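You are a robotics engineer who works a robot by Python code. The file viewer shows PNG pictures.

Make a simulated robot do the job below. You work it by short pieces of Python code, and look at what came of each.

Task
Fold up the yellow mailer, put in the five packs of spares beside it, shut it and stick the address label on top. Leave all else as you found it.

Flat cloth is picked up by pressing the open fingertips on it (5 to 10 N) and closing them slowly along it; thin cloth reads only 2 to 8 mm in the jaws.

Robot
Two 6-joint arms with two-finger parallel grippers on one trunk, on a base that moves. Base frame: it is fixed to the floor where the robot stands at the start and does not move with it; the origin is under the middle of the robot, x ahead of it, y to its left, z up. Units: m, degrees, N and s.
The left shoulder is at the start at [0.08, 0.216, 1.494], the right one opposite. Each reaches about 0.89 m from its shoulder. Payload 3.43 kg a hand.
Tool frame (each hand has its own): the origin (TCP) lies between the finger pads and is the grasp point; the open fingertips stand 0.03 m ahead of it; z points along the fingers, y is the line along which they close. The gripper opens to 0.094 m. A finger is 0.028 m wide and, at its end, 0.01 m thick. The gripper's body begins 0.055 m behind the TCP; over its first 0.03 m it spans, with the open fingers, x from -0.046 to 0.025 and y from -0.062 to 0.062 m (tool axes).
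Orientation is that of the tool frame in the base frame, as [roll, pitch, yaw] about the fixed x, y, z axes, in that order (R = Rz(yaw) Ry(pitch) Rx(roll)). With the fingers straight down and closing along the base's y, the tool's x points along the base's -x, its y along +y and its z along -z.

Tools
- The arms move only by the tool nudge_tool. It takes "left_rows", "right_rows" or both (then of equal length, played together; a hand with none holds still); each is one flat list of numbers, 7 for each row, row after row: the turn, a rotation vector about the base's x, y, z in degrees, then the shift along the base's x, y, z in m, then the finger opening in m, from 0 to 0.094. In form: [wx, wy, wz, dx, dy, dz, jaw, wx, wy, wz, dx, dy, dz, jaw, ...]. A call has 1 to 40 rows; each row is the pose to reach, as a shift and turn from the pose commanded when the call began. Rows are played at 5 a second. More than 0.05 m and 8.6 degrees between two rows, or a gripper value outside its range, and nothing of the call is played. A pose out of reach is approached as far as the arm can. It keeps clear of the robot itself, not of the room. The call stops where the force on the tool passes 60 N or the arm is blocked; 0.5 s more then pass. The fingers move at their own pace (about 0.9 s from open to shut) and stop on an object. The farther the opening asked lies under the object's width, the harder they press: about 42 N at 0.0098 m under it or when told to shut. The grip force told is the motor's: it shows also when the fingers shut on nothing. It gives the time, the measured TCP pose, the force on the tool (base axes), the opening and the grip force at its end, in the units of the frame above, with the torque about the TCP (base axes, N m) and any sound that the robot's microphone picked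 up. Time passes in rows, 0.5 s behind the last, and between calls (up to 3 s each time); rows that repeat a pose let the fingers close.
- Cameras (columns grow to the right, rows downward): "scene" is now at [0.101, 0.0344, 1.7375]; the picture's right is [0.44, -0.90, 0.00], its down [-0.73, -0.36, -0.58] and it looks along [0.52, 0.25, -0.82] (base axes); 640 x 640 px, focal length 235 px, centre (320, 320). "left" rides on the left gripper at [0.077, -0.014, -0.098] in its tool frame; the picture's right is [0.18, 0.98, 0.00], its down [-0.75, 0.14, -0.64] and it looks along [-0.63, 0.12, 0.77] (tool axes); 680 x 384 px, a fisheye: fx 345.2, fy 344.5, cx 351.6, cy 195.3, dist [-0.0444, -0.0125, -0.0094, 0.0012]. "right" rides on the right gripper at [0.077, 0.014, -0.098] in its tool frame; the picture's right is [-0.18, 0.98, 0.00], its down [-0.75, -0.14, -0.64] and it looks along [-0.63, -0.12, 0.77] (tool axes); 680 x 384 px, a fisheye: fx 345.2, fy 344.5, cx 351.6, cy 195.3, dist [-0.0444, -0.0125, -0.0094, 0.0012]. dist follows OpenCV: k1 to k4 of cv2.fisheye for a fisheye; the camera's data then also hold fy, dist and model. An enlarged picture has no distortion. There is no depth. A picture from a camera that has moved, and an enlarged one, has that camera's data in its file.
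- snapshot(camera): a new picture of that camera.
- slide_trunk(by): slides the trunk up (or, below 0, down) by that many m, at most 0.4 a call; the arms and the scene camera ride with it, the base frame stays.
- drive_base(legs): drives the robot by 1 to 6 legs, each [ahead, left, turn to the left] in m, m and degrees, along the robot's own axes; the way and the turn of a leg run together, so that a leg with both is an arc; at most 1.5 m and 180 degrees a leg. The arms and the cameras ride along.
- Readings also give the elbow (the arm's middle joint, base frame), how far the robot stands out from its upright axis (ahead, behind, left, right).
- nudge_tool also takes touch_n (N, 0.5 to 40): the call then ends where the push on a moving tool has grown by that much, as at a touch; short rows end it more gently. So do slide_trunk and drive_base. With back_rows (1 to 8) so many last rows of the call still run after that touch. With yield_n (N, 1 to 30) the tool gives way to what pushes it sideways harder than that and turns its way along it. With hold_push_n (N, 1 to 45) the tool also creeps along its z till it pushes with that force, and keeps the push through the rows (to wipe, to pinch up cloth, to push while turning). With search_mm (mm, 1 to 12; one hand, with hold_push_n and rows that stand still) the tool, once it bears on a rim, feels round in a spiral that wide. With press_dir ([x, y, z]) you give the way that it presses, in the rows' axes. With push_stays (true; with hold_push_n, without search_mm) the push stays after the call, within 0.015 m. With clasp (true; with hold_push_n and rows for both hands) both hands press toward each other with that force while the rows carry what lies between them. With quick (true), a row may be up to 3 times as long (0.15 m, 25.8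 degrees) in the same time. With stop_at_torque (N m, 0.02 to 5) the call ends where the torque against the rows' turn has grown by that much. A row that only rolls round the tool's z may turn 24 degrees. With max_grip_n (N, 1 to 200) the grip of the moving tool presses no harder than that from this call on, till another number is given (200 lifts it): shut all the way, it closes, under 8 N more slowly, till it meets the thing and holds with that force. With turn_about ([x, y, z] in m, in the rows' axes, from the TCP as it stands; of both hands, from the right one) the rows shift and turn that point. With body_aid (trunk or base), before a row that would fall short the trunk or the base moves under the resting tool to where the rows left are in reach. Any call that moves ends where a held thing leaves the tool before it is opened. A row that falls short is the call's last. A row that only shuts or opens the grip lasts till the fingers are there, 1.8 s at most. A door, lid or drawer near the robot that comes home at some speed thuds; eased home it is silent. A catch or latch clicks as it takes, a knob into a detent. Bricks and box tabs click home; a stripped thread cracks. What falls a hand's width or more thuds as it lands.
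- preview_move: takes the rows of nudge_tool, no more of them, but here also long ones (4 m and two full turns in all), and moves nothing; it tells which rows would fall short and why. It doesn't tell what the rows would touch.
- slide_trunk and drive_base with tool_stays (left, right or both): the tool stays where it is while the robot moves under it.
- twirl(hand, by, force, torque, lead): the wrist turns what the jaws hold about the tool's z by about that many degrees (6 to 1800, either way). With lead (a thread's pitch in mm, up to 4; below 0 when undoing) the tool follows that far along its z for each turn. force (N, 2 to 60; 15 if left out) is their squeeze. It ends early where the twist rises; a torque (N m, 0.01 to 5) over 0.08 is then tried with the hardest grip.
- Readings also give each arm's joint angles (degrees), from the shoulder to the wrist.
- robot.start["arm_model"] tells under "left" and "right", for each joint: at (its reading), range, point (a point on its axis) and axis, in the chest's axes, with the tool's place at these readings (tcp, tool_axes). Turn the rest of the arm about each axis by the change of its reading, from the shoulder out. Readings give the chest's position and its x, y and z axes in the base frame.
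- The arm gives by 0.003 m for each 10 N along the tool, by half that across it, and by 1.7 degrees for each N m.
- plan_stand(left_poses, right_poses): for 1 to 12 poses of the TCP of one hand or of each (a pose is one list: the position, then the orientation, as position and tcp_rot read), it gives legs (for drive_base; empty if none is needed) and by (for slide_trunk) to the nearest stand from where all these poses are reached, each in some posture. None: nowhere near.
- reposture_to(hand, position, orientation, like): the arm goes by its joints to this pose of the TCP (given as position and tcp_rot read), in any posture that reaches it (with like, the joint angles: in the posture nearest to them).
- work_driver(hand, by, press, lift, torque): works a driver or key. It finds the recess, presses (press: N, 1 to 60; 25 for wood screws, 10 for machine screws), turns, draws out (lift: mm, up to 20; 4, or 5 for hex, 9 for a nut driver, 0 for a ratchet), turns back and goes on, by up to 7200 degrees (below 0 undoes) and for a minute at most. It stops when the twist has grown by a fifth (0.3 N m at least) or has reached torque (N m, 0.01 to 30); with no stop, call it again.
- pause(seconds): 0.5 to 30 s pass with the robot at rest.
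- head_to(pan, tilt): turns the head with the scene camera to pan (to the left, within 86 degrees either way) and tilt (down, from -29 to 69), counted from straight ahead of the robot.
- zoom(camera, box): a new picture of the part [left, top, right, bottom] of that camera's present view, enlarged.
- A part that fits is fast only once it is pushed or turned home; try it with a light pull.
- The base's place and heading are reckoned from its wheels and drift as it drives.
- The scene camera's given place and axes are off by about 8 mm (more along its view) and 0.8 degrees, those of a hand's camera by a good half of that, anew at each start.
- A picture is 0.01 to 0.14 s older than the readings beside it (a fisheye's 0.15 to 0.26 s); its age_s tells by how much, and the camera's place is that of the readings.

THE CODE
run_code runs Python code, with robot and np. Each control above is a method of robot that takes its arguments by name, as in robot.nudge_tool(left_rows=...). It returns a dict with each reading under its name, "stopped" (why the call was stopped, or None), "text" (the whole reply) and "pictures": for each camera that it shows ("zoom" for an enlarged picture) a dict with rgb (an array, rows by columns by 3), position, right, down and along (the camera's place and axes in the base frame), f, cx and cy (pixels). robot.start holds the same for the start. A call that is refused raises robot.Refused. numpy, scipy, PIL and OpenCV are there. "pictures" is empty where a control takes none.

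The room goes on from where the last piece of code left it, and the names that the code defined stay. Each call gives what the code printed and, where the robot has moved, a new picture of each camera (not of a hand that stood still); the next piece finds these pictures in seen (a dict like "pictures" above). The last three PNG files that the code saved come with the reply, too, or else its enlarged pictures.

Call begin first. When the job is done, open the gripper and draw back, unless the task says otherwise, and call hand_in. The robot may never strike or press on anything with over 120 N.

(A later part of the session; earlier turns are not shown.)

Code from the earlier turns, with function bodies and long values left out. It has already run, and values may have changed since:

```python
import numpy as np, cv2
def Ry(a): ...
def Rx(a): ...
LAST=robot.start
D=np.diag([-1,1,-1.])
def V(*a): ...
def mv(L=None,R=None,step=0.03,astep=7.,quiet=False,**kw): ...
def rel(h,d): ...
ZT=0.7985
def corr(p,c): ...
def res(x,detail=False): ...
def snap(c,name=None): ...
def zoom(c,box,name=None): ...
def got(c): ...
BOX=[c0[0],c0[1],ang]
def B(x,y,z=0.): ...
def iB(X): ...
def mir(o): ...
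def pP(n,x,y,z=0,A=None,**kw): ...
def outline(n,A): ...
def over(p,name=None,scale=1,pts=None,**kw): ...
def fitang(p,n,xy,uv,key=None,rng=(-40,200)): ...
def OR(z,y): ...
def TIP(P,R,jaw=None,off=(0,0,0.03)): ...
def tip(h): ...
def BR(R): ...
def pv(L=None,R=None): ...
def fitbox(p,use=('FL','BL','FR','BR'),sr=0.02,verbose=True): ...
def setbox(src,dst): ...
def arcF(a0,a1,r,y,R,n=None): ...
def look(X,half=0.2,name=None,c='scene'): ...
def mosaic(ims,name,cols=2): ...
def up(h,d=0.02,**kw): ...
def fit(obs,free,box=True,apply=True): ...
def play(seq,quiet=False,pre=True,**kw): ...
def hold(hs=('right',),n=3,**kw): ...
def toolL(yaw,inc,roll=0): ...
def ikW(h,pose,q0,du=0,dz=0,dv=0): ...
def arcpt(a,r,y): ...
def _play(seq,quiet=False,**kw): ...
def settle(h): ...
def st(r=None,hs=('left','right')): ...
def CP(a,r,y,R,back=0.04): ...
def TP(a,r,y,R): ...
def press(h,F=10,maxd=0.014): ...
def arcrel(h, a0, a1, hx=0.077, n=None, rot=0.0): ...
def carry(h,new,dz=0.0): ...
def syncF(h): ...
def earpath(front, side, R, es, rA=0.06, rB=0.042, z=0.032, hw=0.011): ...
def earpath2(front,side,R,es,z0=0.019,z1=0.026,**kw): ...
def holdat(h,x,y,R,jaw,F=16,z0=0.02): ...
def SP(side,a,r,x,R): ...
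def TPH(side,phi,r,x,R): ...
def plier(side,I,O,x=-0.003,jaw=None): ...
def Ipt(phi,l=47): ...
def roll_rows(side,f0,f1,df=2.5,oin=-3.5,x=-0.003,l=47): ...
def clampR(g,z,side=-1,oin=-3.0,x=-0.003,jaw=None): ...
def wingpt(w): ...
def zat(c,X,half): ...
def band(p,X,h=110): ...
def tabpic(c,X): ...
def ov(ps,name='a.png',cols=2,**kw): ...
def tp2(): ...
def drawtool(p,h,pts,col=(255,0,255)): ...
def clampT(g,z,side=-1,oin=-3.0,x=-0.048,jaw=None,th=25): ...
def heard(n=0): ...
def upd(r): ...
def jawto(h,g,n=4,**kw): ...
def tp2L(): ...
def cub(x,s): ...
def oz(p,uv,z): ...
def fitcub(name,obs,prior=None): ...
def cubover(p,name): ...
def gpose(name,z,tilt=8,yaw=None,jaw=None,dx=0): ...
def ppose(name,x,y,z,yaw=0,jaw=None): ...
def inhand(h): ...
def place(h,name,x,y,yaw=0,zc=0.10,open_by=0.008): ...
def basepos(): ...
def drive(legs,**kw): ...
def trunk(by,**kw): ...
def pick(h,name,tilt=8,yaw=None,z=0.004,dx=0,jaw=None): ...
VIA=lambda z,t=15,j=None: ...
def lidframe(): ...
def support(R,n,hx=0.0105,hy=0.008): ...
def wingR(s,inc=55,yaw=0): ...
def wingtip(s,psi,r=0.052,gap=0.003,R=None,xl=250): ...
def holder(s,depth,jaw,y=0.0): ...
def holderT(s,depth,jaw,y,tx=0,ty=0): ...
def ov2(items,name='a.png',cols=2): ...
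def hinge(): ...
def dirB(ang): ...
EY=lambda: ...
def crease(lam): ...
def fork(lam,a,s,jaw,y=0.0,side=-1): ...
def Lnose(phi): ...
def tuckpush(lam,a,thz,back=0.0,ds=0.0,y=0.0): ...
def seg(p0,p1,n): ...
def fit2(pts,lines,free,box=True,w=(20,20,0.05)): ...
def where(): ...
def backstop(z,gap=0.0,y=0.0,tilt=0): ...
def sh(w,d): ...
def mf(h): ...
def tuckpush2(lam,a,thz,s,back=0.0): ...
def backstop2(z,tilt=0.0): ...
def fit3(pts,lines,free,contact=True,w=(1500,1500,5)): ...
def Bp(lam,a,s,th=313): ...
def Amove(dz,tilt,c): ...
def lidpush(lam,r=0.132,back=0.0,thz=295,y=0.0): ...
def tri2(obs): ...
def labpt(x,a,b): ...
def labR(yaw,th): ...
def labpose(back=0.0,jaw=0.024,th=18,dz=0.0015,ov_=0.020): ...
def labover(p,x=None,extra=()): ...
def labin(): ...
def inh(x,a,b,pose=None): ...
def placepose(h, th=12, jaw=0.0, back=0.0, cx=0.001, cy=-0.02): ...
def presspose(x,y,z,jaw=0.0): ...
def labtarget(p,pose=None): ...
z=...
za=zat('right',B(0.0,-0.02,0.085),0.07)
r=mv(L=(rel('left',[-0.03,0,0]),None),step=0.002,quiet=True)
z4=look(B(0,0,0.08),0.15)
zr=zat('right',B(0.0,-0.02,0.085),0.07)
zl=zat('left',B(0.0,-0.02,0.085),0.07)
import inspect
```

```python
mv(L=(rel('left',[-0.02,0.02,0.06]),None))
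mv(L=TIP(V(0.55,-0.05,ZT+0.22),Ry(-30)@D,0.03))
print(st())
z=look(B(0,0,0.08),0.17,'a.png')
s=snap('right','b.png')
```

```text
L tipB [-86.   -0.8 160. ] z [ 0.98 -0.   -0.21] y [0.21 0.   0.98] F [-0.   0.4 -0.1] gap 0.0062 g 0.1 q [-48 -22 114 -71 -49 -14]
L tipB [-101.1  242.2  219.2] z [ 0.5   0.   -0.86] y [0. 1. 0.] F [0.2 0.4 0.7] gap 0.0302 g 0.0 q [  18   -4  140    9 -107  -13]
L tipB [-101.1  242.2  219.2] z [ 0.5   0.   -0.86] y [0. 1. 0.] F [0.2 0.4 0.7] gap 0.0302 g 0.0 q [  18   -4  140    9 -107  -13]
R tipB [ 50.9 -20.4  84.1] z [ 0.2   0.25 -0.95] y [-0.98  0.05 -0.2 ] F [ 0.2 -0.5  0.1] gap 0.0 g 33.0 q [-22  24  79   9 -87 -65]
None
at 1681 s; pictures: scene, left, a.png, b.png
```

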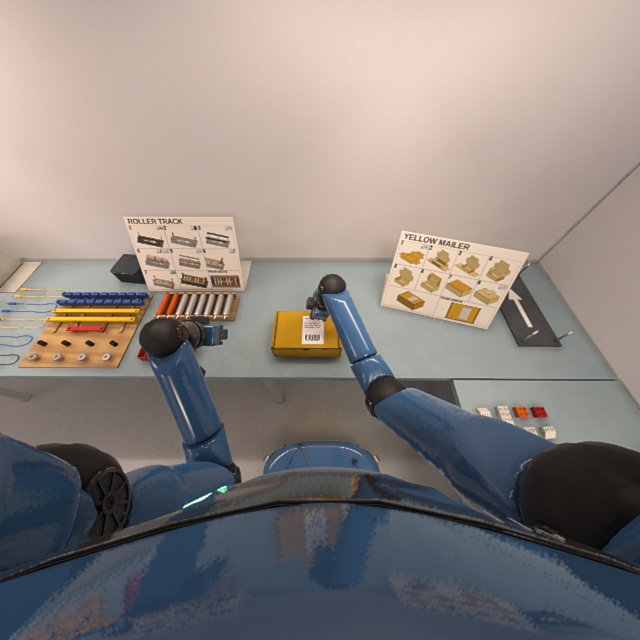

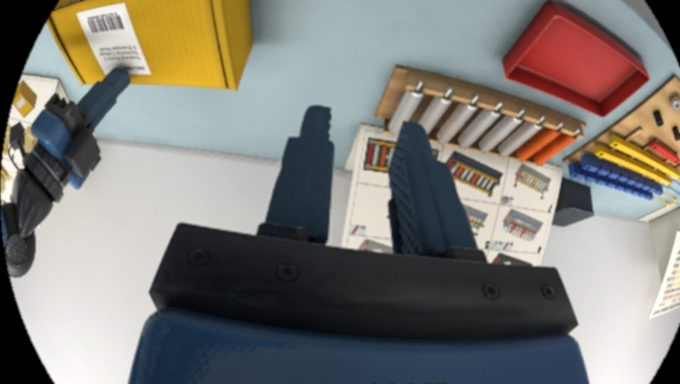

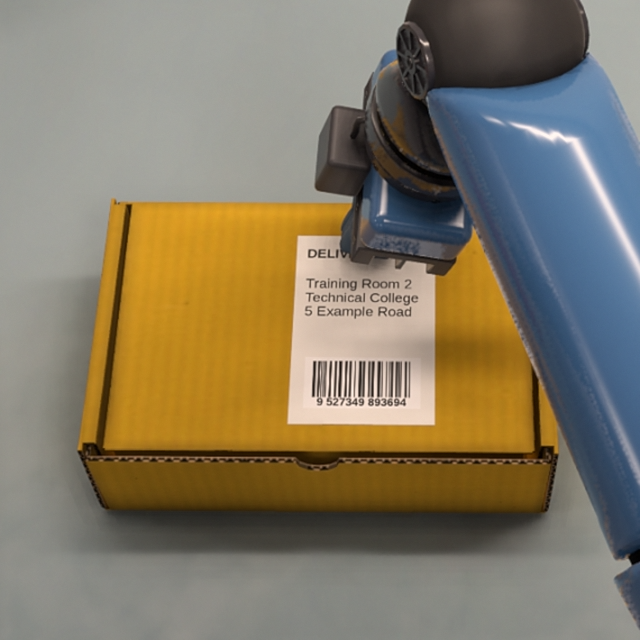

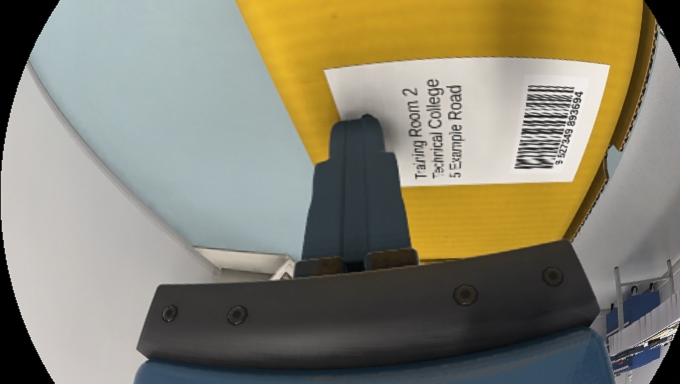

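```python
mv(R=presspose(0.053,-0.02,0.095),quiet=True)
mv(R=presspose(0.002,-0.02,0.092),quiet=True)
hold(('right',),3);print(mf('right'))
r=mv(R=presspose(0.002,-0.02,0.076),step=0.002,touch_n=4)
hold(('right',),3);print(mf('right'),iB(tip('right')))
z=look(B(0,0,0.08),0.17,'a.png')
```

```text
[-0.4   0.17 -0.34]
R tipB [  1.  -20.6  81.9] z [ 0.2   0.25 -0.95] y [-0.98  0.05 -0.2 ] F [1.1 0.  1.5] gap 0.0 g 32.8 q [-24  17  90   8 -90 -62]
  > stopped in row 7 (right hand): the force on the tool changed by as much as was asked; the commanded pose now lies on the row's line, as far along as the tool got
[-0.33  0.26  1.41] [ 0.001  -0.0206  0.0819]
at 1685 s; pictures: scene, right, a.png
```

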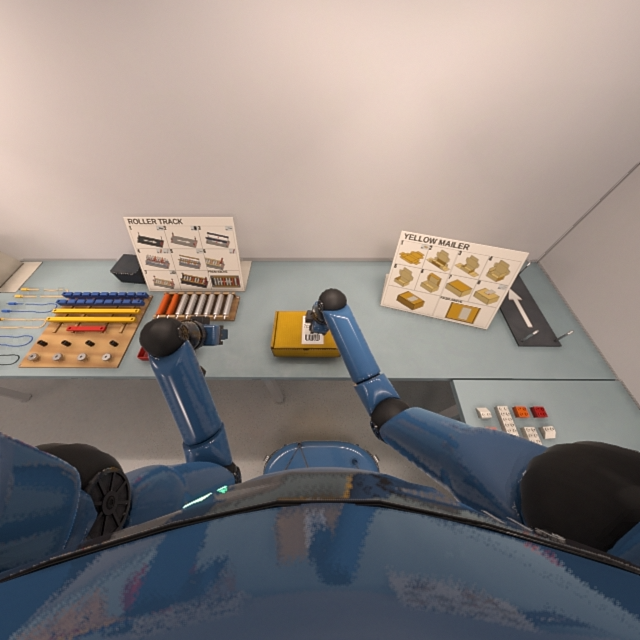

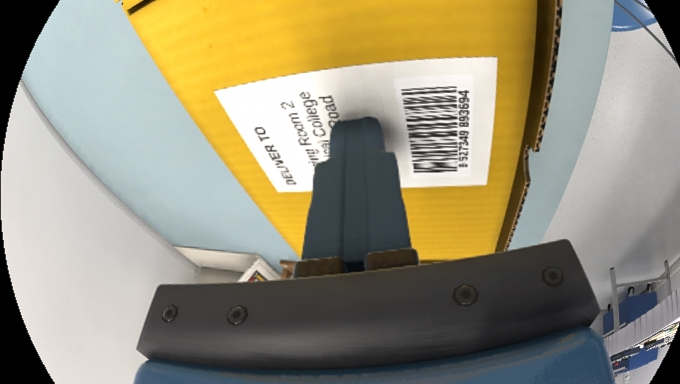

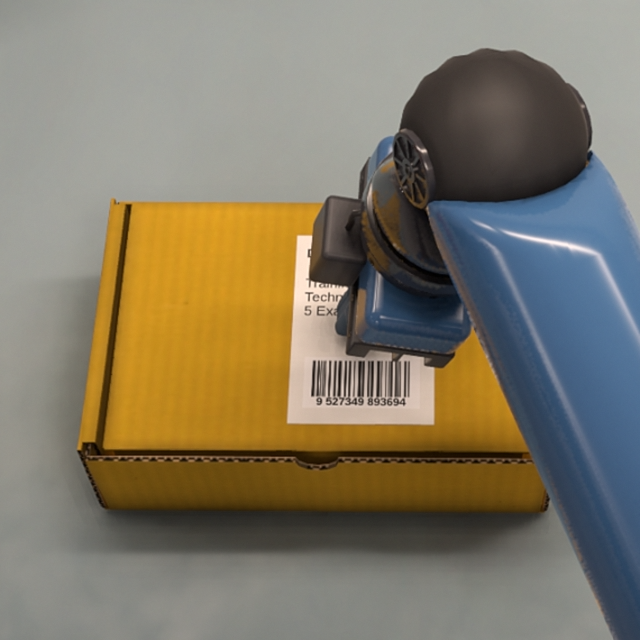

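```python
def dab(F=10,zmin=0.075,dwell=6):
    for i in range(8):
        hold(('right',),3); f=mf('right')[2]; t=iB(tip('right'))
        print('  f',mf('right'),'tip',(t*1000).round(1))
        if f>F-1.5 or t[2]<zmin: break
        d=float(np.clip((F-f)*0.0003,0.0005,0.002))
        mv(R=(rel('right',[0,0,-d]),None),quiet=True,pre=False)
    hold(('right',),dwell); print(' end',mf('right'),(iB(tip('right'))*1000).round(1),LAST.get('sound'))
dab(10)
z=look(B(0,0,0.08),0.17,'a.png')
print(LAST['text'])
```

```text
f [-0.1  -0.13  1.62] tip [  1.  -20.6  81.9]
  f [-0.18 -0.29  3.78] tip [  1.  -20.6  81.5]
  f [-0.71 -0.36  6.84] tip [  0.8 -19.8  82.1]
  f [-0.82 -0.53  8.71] tip [  0.8 -19.8  82.1]
 end [-0.89 -0.55  8.28] [  0.8 -19.8  82.1] None
time: 1690.5
left_position: [0.5021, 0.1839, 1.0455]
left_tcp_rot: [179.7, 30.4, -154.6]
left_wrist_force: [0.1, 0.6, -0.1]
left_mean force: [0.3, 0.0, -0.02]
left_moment: [-0.02, 0.02, -0.01]
left_finger_gap: 0.0302
left_gripper_force: 0.0
left_joint angles: [17.4, -4.0, 0.0, 139.9, 9.2, -106.6, -13.2]
left_elbow: [0.2274, -0.033, 1.0198]
right_position: [0.7163, -0.0109, 0.9089]
right_tcp_rot: [-168.1, 15.1, -64.6]
right_wrist_force: [0.1, -0.8, 7.9]
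right_mean force: [-0.57, -0.88, 8.28]
right_moment: [-0.08, 0.03, -0.01]
right_finger_gap: 0.0
right_gripper_force: 33.0
right_joint angles: [-24.2, 16.9, 0.0, 89.6, 8.3, -89.2, -62.4]
right_elbow: [0.4996, -0.3172, 1.0499]
right joints allow a turn about the tool's z of: [230.0, -110.0]
trunk travel left (down, up): [-0.715, 0.125]
robot x, y, heading: [0.2468, -0.2621, 26.3]
stands out: [0.573, 0.405, 0.382, 0.351]
chest position: [0.2429, -0.2684, 1.3833]
chest axes: [[0.898, 0.4401, 0.0008], [-0.4401, 0.898, 0.0], [-0.0007, -0.0004, 1.0]]
head pan, tilt: [0.1, 58.0]
at 1691 s; pictures: scene, a.png
```

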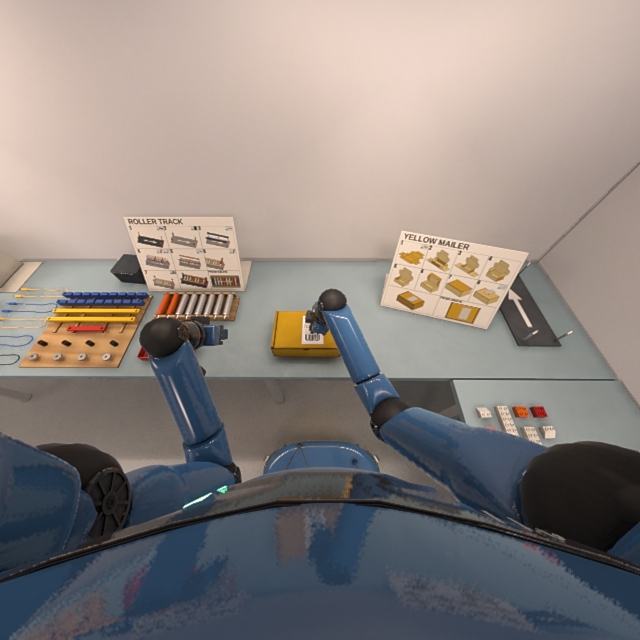

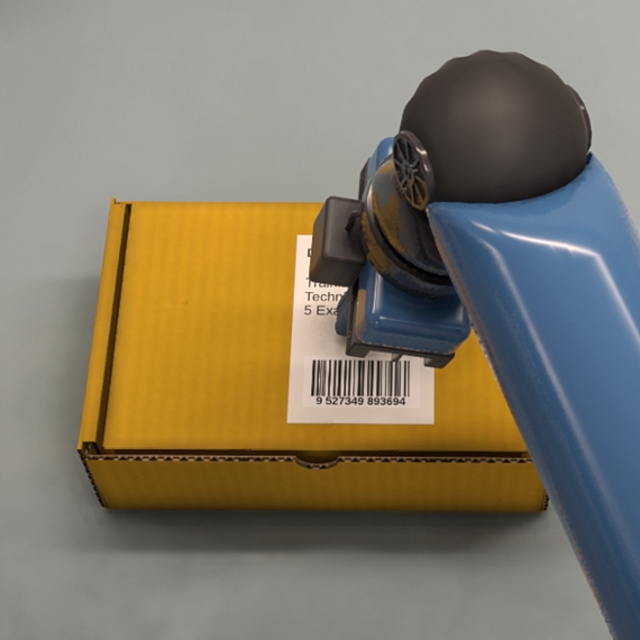

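```python
dab(13)
def dabat(x,y,F=11):
    t=iB(tip('right'))
    mv(R=presspose(t[0],t[1],0.092),quiet=True,pre=False)
    mv(R=presspose(x,y,0.091),quiet=True)
    mv(R=presspose(x,y,0.083),step=0.004,quiet=True,pre=False)
    print('at',x,y); dab(F)
dabat(0.040,-0.02)
dabat(-0.040,-0.02)
z=look(B(0,0,0.08),0.17,'a.png')
```

```text
f [-0.93 -0.65  8.38] tip [  0.8 -19.8  82.1]
  f [-0.99 -0.66 10.14] tip [  0.8 -19.8  82. ]
  f [-1.09  0.93 12.2 ] tip [  0.8 -19.9  81.9]
 end [-1.07  1.2  11.96] [  0.8 -19.9  81.9] None
at 0.04 -0.02
  f [0.14 0.22 0.68] tip [ 39.4 -21.1  84.5]
  f [-0.2  -1.78  3.84] tip [ 39.5 -21.   83.9]
  f [-0.54 -2.39  6.45] tip [ 40.3 -20.8  82.8]
  f [-1.04 -0.98  9.75] tip [ 40.3 -21.   82.6]
 end [-1.06 -0.61  9.66] [ 40.3 -21.   82.6] None
at -0.04 -0.02
  f [-0.08 -0.27  0.  ] tip [-40.9 -20.3  82.9]
  f [ 0.17  0.19 -0.04] tip [-40.3 -21.1  81.6]
  f [-0.21 -0.59  3.49] tip [-41.1 -20.8  80.3]
  f [-2.22 -0.22  6.35] tip [-41.1 -20.8  79.9]
  f [-1.55 -0.39  8.48] tip [-39.9 -21.5  80.2]
  f [-2.7  -0.67 10.93] tip [-39.9 -21.5  80.1]
 end [-2.96 -0.58 11.03] [-39.8 -21.6  80.1] None
at 1713 s; pictures: scene, right, a.png
```

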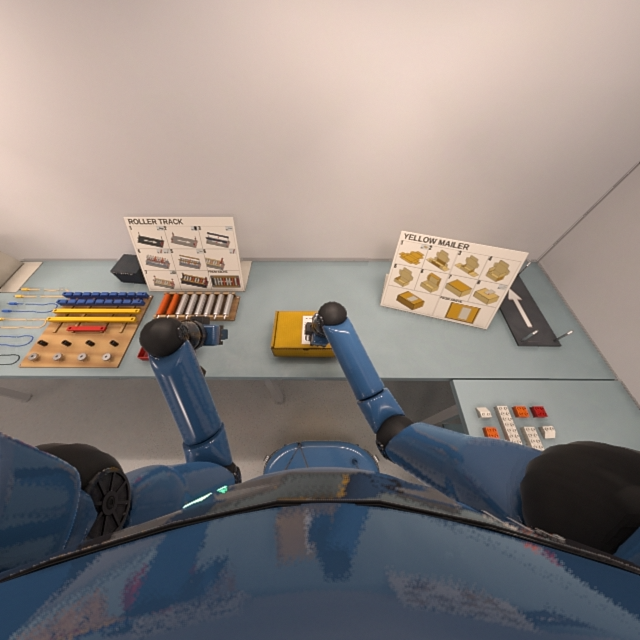

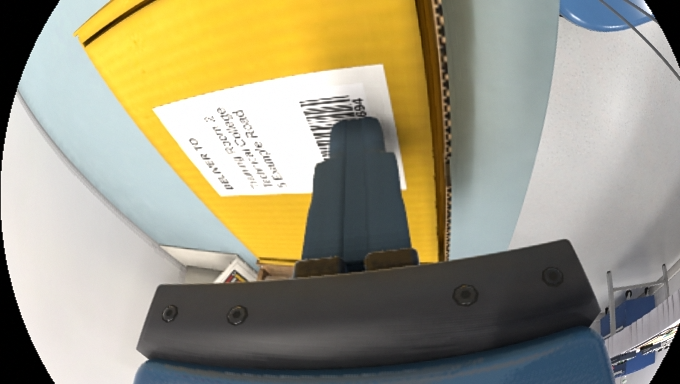

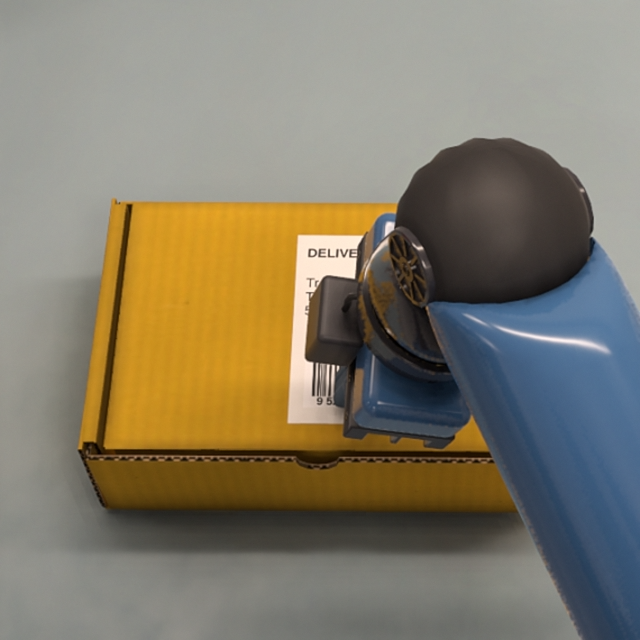

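```python
import io,contextlib
for (x,y) in [(-0.042,0.008),(0.0,0.008),(0.044,0.008),(0.044,-0.042),(0.0,-0.042),(-0.042,-0.042)]:
    b=io.StringIO()
    with contextlib.redirect_stdout(b): dabat(x,y,10)
    L=b.getvalue().strip().split('\n'); print(x,y,L[-1],[l for l in L if 'sound' in l.lower() or '>' in l])
t=iB(tip('right'))
mv(R=presspose(t[0],t[1],0.10),quiet=True,pre=False)
mv(R=presspose(0.0,-0.03,0.14),quiet=True)
z=look(B(0,0,0.08),0.17,'a.png')
```

```text
-0.042 0.008  end [-1.48 -1.24 10.14] [-41.4   7.5  80. ] None []
0.0 0.008  end [ 1.21 -0.68 10.64] [-0.6  8.  82.2] None []
0.044 0.008  end [-1.31 -0.63  9.78] [42.8  7.9 83.1] None []
0.044 -0.042  end [-0.34  1.    9.92] [ 45.3 -41.1  81.9] None []
0.0 -0.042  end [-1.15  1.28  8.55] [ -0.9 -41.   81.9] None []
-0.042 -0.042  end [-3.54 -0.75 10.59] [-42.3 -41.5  81. ] None []
at 1772 s; pictures: scene, right, a.png
```

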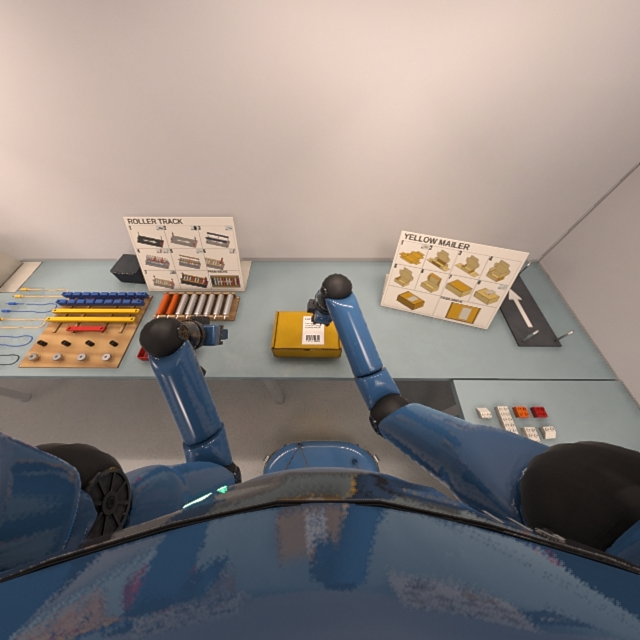

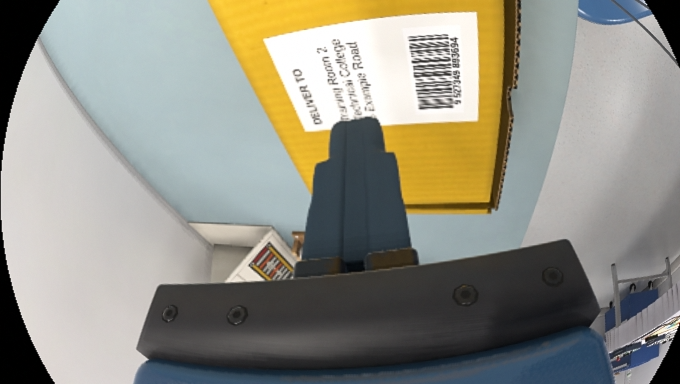

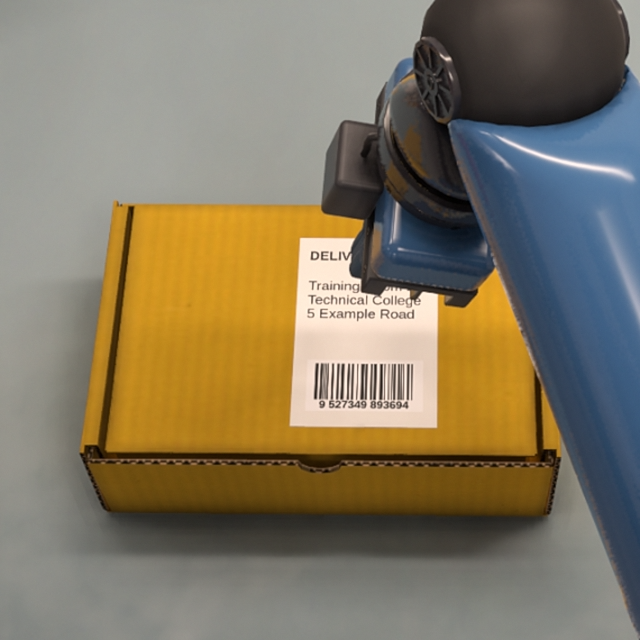

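```python
mv(R=presspose(0.02,-0.035,0.092),quiet=True)
mv(R=presspose(0.02,-0.035,0.084),step=0.004,quiet=True,pre=False)
dab(4.5,dwell=3)
z0=look(B(0,0,0.08),0.15,'a.png')
for k in range(4):
    mv(R=(rel('right',[0,-0.002,0]),None),quiet=True,pre=False)
    hold(('right',),3);print(mf('right'),(iB(tip('right'))*1000).round(1))
z1=look(B(0,0,0.08),0.15,'b.png')
```

```text
f [-0.03  0.39  0.38] tip [ 20.3 -35.   84.4]
  f [ 0.04 -0.21  1.9 ] tip [ 20.4 -35.6  83. ]
  f [ 0.21 -0.51  2.96] tip [ 20.4 -35.6  82.9]
  f [-0.12 -0.05  3.18] tip [ 20.4 -35.6  82.9]
 end [ 0.15 -0.04  3.05] [ 20.4 -35.6  82.9] None
[-0.04  1.56  3.01] [ 20.4 -35.7  82.9]
[0.25 1.72 2.76] [ 20.1 -36.8  82.3]
[-0.37  2.29  4.29] [ 20.9 -39.   81.9]
[-0.33  2.81  4.77] [ 20.6 -42.1  82.6]
at 1783 s; pictures: scene, right, a.png, b.png
```

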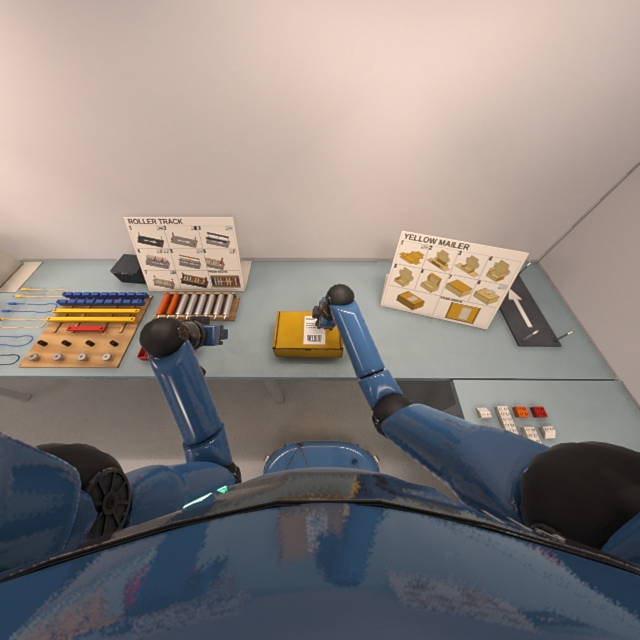

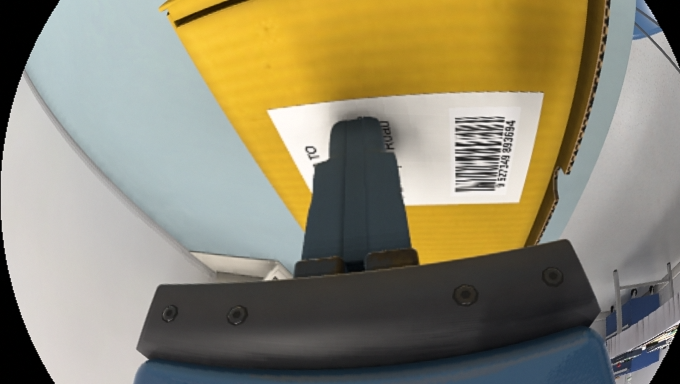

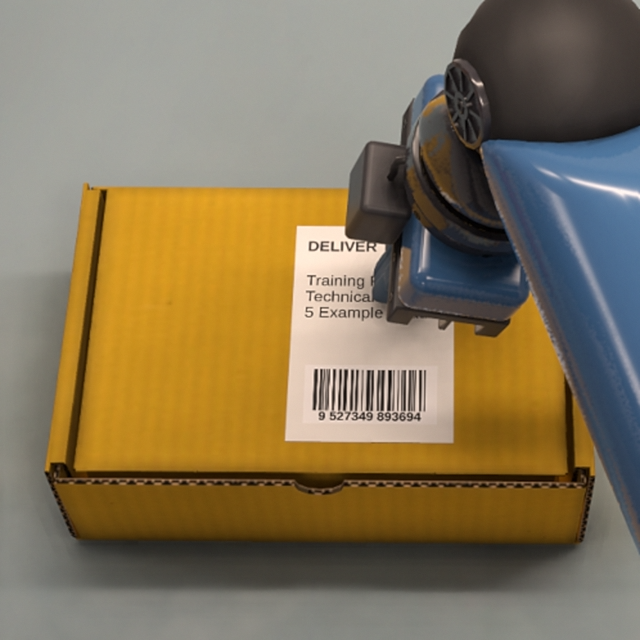

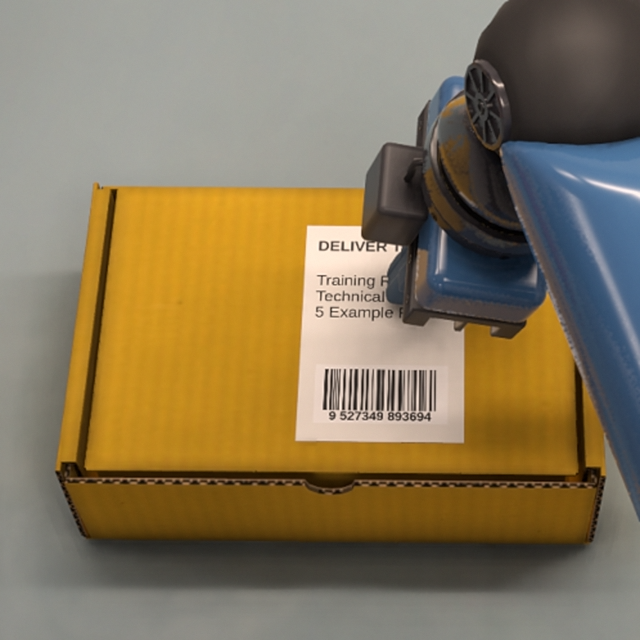

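```python
mv(R=(rel('right',[0,0,0.012]),None),quiet=True,pre=False)
print(BOX)
BOX[1]-=0.006; BOX[0]-=0.001
RL=BR(Rx(-25)@Ry(-15)@D)
mv(L=TIP(B(0.0,0.085,0.14),RL,0.0))
mv(L=TIP(B(0.0,0.085,0.092),RL,0.0))
z1=look(B(0,0,0.08),0.2,'b.png')
```

```text
[np.float64(0.6472718928137775), np.float64(-0.29073808797497774), np.float64(-0.18331242080424442)]
L tipB [ -4.   86.  139.6] z [ 0.27 -0.4  -0.88] y [ 0.01  0.91 -0.42] F [ 1.4 -0.7 -0.2] gap 0.0002 g 29.9 q [   1   10  107   25 -100    9]
L tipB [-2.1 85.6 91.2] z [ 0.26 -0.41 -0.88] y [ 0.01  0.91 -0.42] F [-0.3  0.4  0.9] gap 0.0002 g 30.2 q [  1   8 100  24 -92   6]
at 1786 s; pictures: scene, right, left, b.png
```

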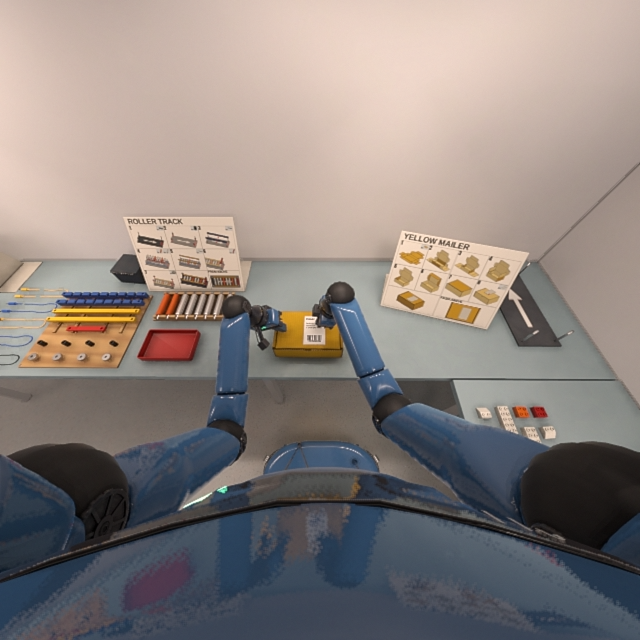

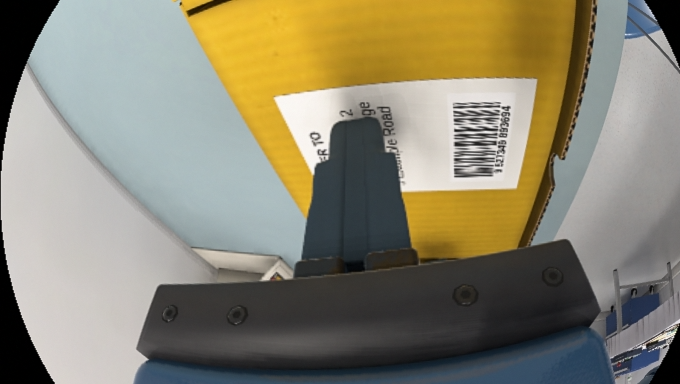

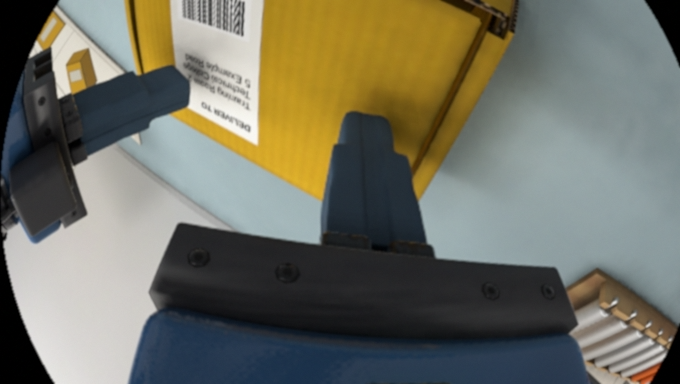

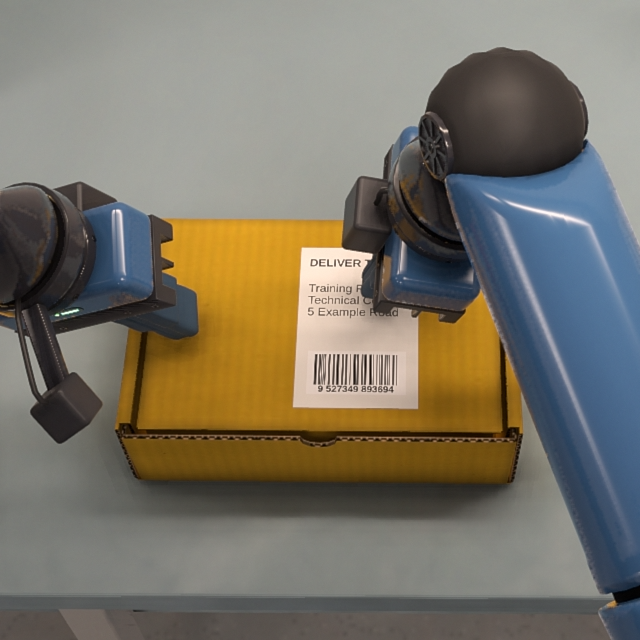

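```python
for i in range(10):
    hold(('left',),3); f=mf('left')[2]; t=iB(tip('left'))
    print('L',mf('left'),(t*1000).round(1))
    if f>7.5 or t[2]<0.076: break
    mv(L=(rel('left',[0,0,-0.002]),None),quiet=True,pre=False)
mv(R=presspose(0.02,-0.030,0.084),step=0.004,quiet=True,pre=False)
dab(4.5,dwell=3)
z0=look(B(0,0,0.08),0.15,'a.png')
for k in range(5):
    mv(R=(rel('right',[0,0.002,0]),None),quiet=True,pre=False)
    hold(('right',),3);print(mf('right'),(iB(tip('right'))*1000).round(1),mf('left'))
z1=look(B(0,0,0.08),0.15,'b.png')
```

```text
L [-0.17  0.02 -0.18] [-2.  85.7 91.5]
L [-0.06  0.1  -0.06] [-1.8 85.3 89.6]
L [-0.14  0.1   0.1 ] [-3.2 87.4 87.3]
L [-0.   -0.1   0.05] [-2.3 86.2 86.5]
L [ 0.16 -0.13  0.3 ] [-1.9 85.9 83.8]
L [ 0.21 -0.    2.67] [-1.8 86.8 82.5]
L [-0.79 -0.03  4.52] [-1.6 86.5 82.4]
L [-1.19 -0.02  7.44] [-1.1 86.6 81.4]
L [ 0.88 -0.19  9.94] [-1.1 86.9 81.8]
  f [-0.17 -0.23 -0.37] tip [ 20.6 -31.5  85.2]
  f [ 0.47 -0.32  1.29] tip [ 19.3 -30.9  83.2]
  f [1.71 0.5  3.51] tip [ 19.2 -30.8  82.9]
 end [1.16 0.46 3.4 ] [ 19.2 -30.8  82.9] None
[-0.06 -2.92  2.79] [ 19.4 -30.6  82.8] [ 1.05  0.93 10.02]
[ 0.11 -3.16  3.05] [ 21.  -28.   81.4] [1.23 0.21 9.47]
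[ 0.21 -2.83  3.08] [ 19.6 -26.2  82.3] [0.87 0.37 9.78]
[ 0.15 -3.68  3.15] [ 20.1 -22.3  81.7] [1.01 0.35 9.49]
[ 0.38 -3.23  3.61] [ 20.2 -20.9  82. ] [ 0.93  0.41 10.  ]
at 1808 s; pictures: scene, right, left, a.png, b.png
```

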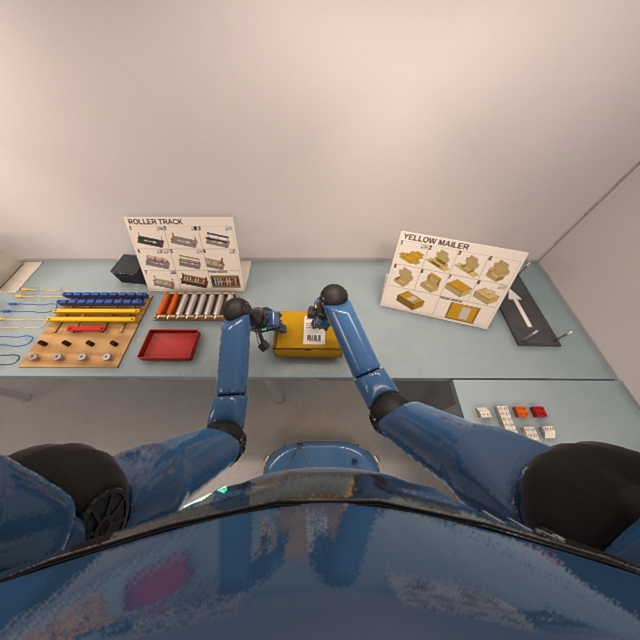

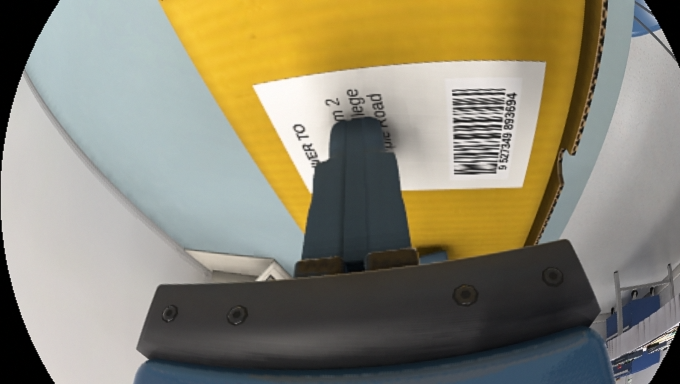

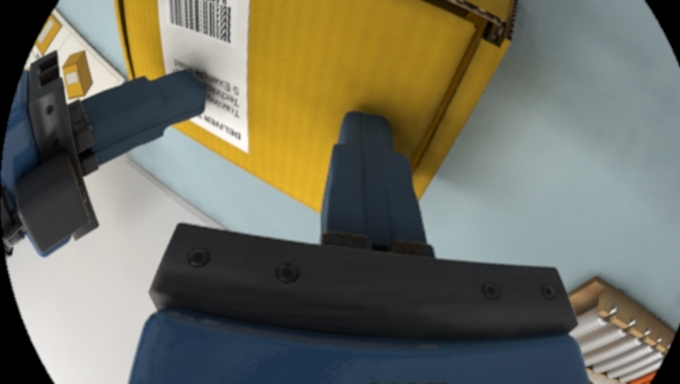

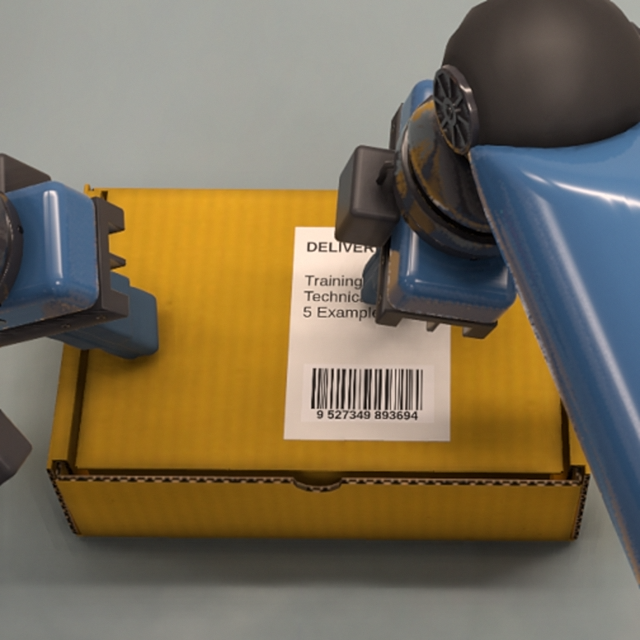

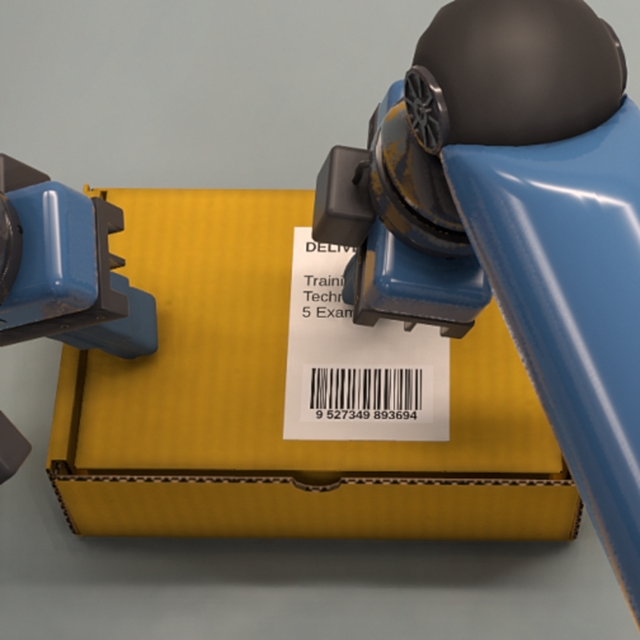

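```python
mv(R=(rel('right',[0,0,0.05]),None),L=(rel('left',[0,0,0.05]),None))
mv(L=TIP(V(0.52,-0.05,ZT+0.24),Ry(-30)@D,0.09))
mv(R=(rel('right',[0,-0.04,0.06]),None))
mv(R=TIP(V(0.52,-0.55,ZT+0.24),Ry(-25)@D,0.09))
r=upd(robot.pause(seconds=8))
print(st())
z=look(B(0,0,0.06),0.17,'a.png')
s=snap('scene')
zoom('scene',[0,190,270,400],'b.png')
zoom('scene',[360,200,640,460],'c.png')
```

```text
L tipB [ -1.8  86.  126.2] z [ 0.26 -0.4  -0.88] y [ 0.01  0.91 -0.42] F [-0.7  0.2 -0.1] gap 0.0002 g 30.2 q [  1   9 105  25 -98   8]
R tipB [ 21.3 -20.9 129.1] z [ 0.21  0.25 -0.94] y [-0.98  0.06 -0.2 ] F [-0.1  1.3 -0.4] gap 0.0 g 32.3 q [-23  21  93   8 -96 -62]
L tipB [-128.2  247.2  241. ] z [ 0.5   0.   -0.86] y [0.01 1.   0.  ] F [-0.5  0.4 -0.2] gap 0.0902 g 0.0 q [  20   -5  146   11 -112  -14]
R tipB [ 19.5 -60.4 190.6] z [ 0.22  0.25 -0.94] y [-0.98  0.06 -0.21] F [ 0.4 -0.6 -0.3] gap 0.0 g 32.7 q [ -18   22  102   10 -108  -65]
Traceback (most recent call last):
  File "code211", line 4, in <module>
    mv(R=TIP(V(0.52,-0.55,ZT+0.24),Ry(-25)@D,0.09))
    ~~^^^^^^^^^^^^^^^^^^^^^^^^^^^^^^^^^^^^^^^^^^^^^
  File "code30", line 8, in play
    if 'fall short' in t: raise RuntimeError(t)
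                          ^^^^^^^^^^^^^^^^^^^^^
RuntimeError: right hand would fall short: row 12, 13 (row 12: joint 5 at its end (1 is at the shoulder); short by 0.02 m and 7.0 degrees; the last pose is in reach with the trunk moved by 0.05 m; with body_aid the robot looks for a place from which the rows are in reach)
at 1812 s; pictures: scene, right, left
```

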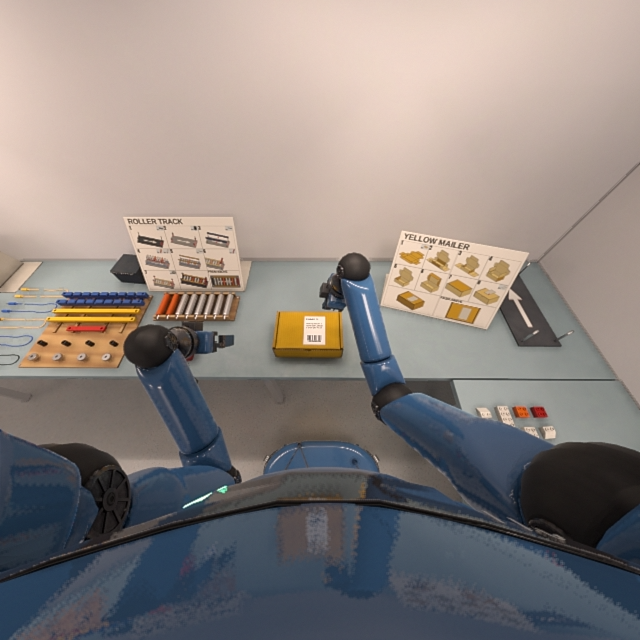

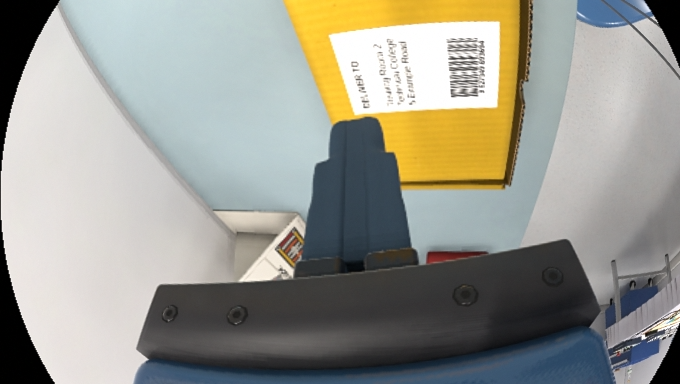

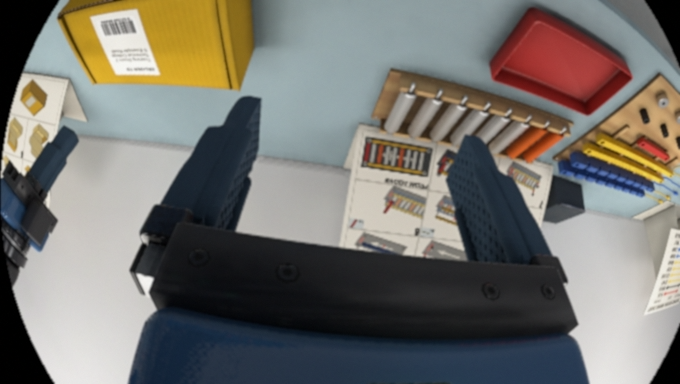

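```python
mv(R=TIP(V(0.55,-0.56,ZT+0.20),Ry(-32)@D,0.09))
r=upd(robot.pause(seconds=8))
print(st())
z=look(B(0,0,0.06),0.17,'a.png')
zoom('scene',[0,190,270,400],'b.png')
zoom('scene',[360,200,640,460],'c.png')
```

```text
R tipB [ -95.9 -264.   199.5] z [ 0.53 -0.   -0.85] y [0. 1. 0.] F [-0.5 -0.3  0.5] gap 0.0895 g 0.1 q [  0 -10 141   0 -98   0]
L tipB [-128.1  247.   241. ] z [ 0.5  -0.   -0.86] y [0.01 1.   0.  ] F [-0.1 -0.3 -0.5] gap 0.0902 g 0.1 q [  20   -5  146   11 -112  -14]
R tipB [ -95.7 -263.5  199.9] z [ 0.53  0.   -0.85] y [-0.  1.  0.] F [ 0.1 -0.4 -0.7] gap 0.0895 g 0.1 q [  0 -10 140   0 -98   0]
None
at 1823 s; pictures: scene, right, a.png, b.png, c.png
```

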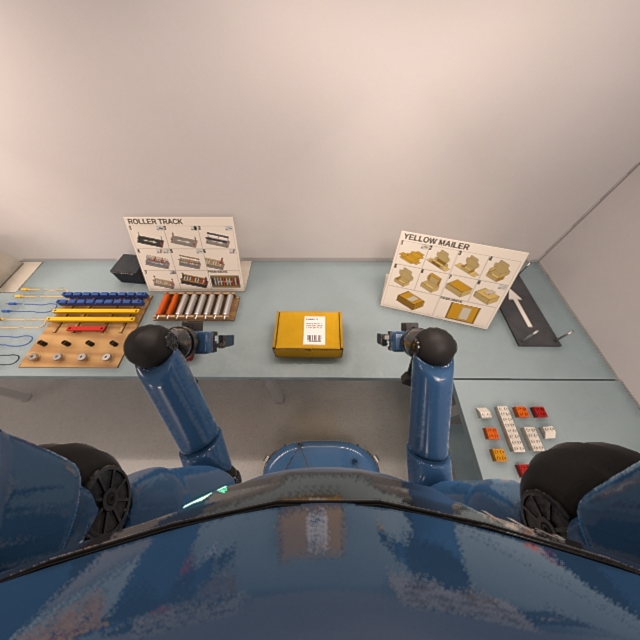

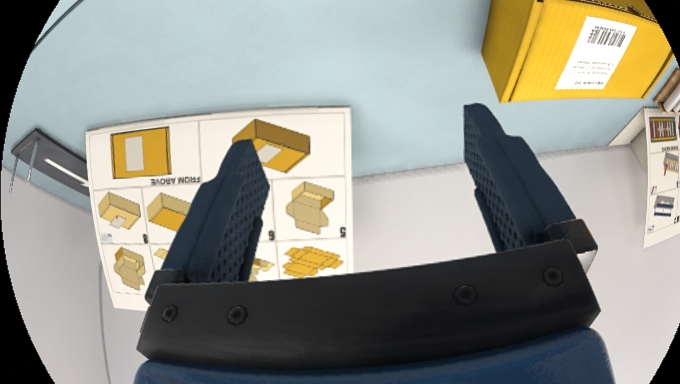

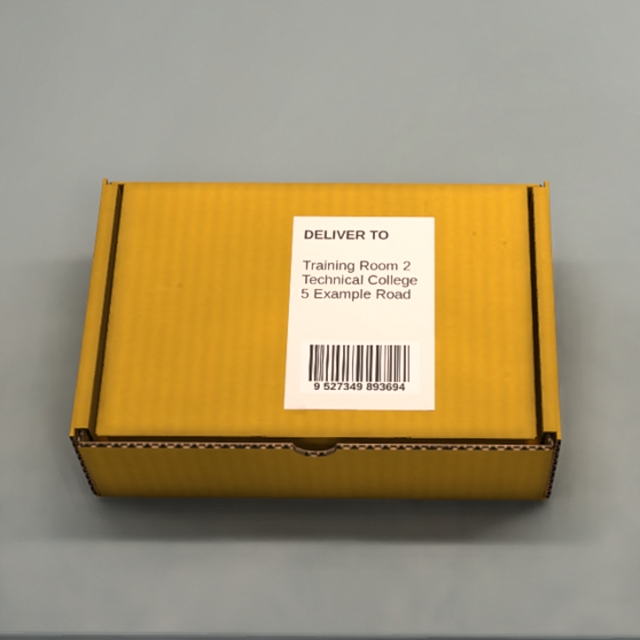

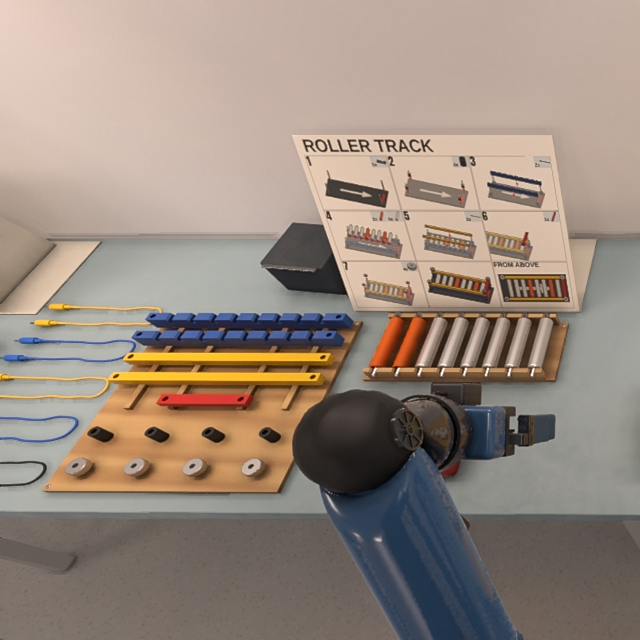

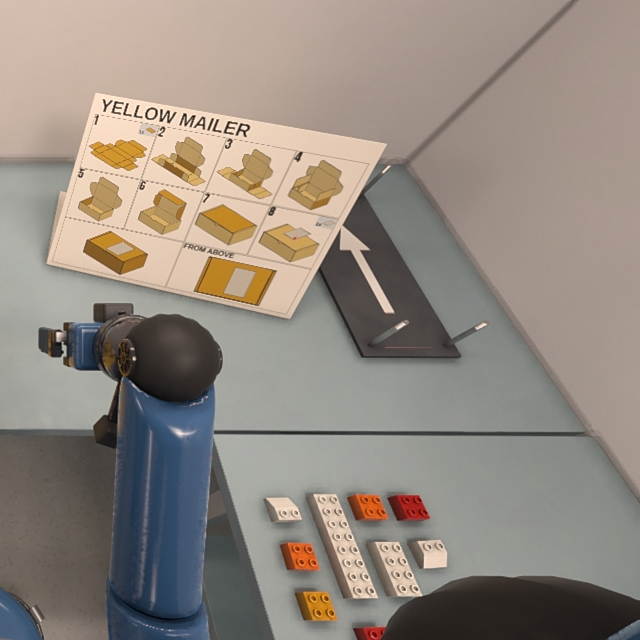

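Request:
hand_in()

```text
Handed in.
```

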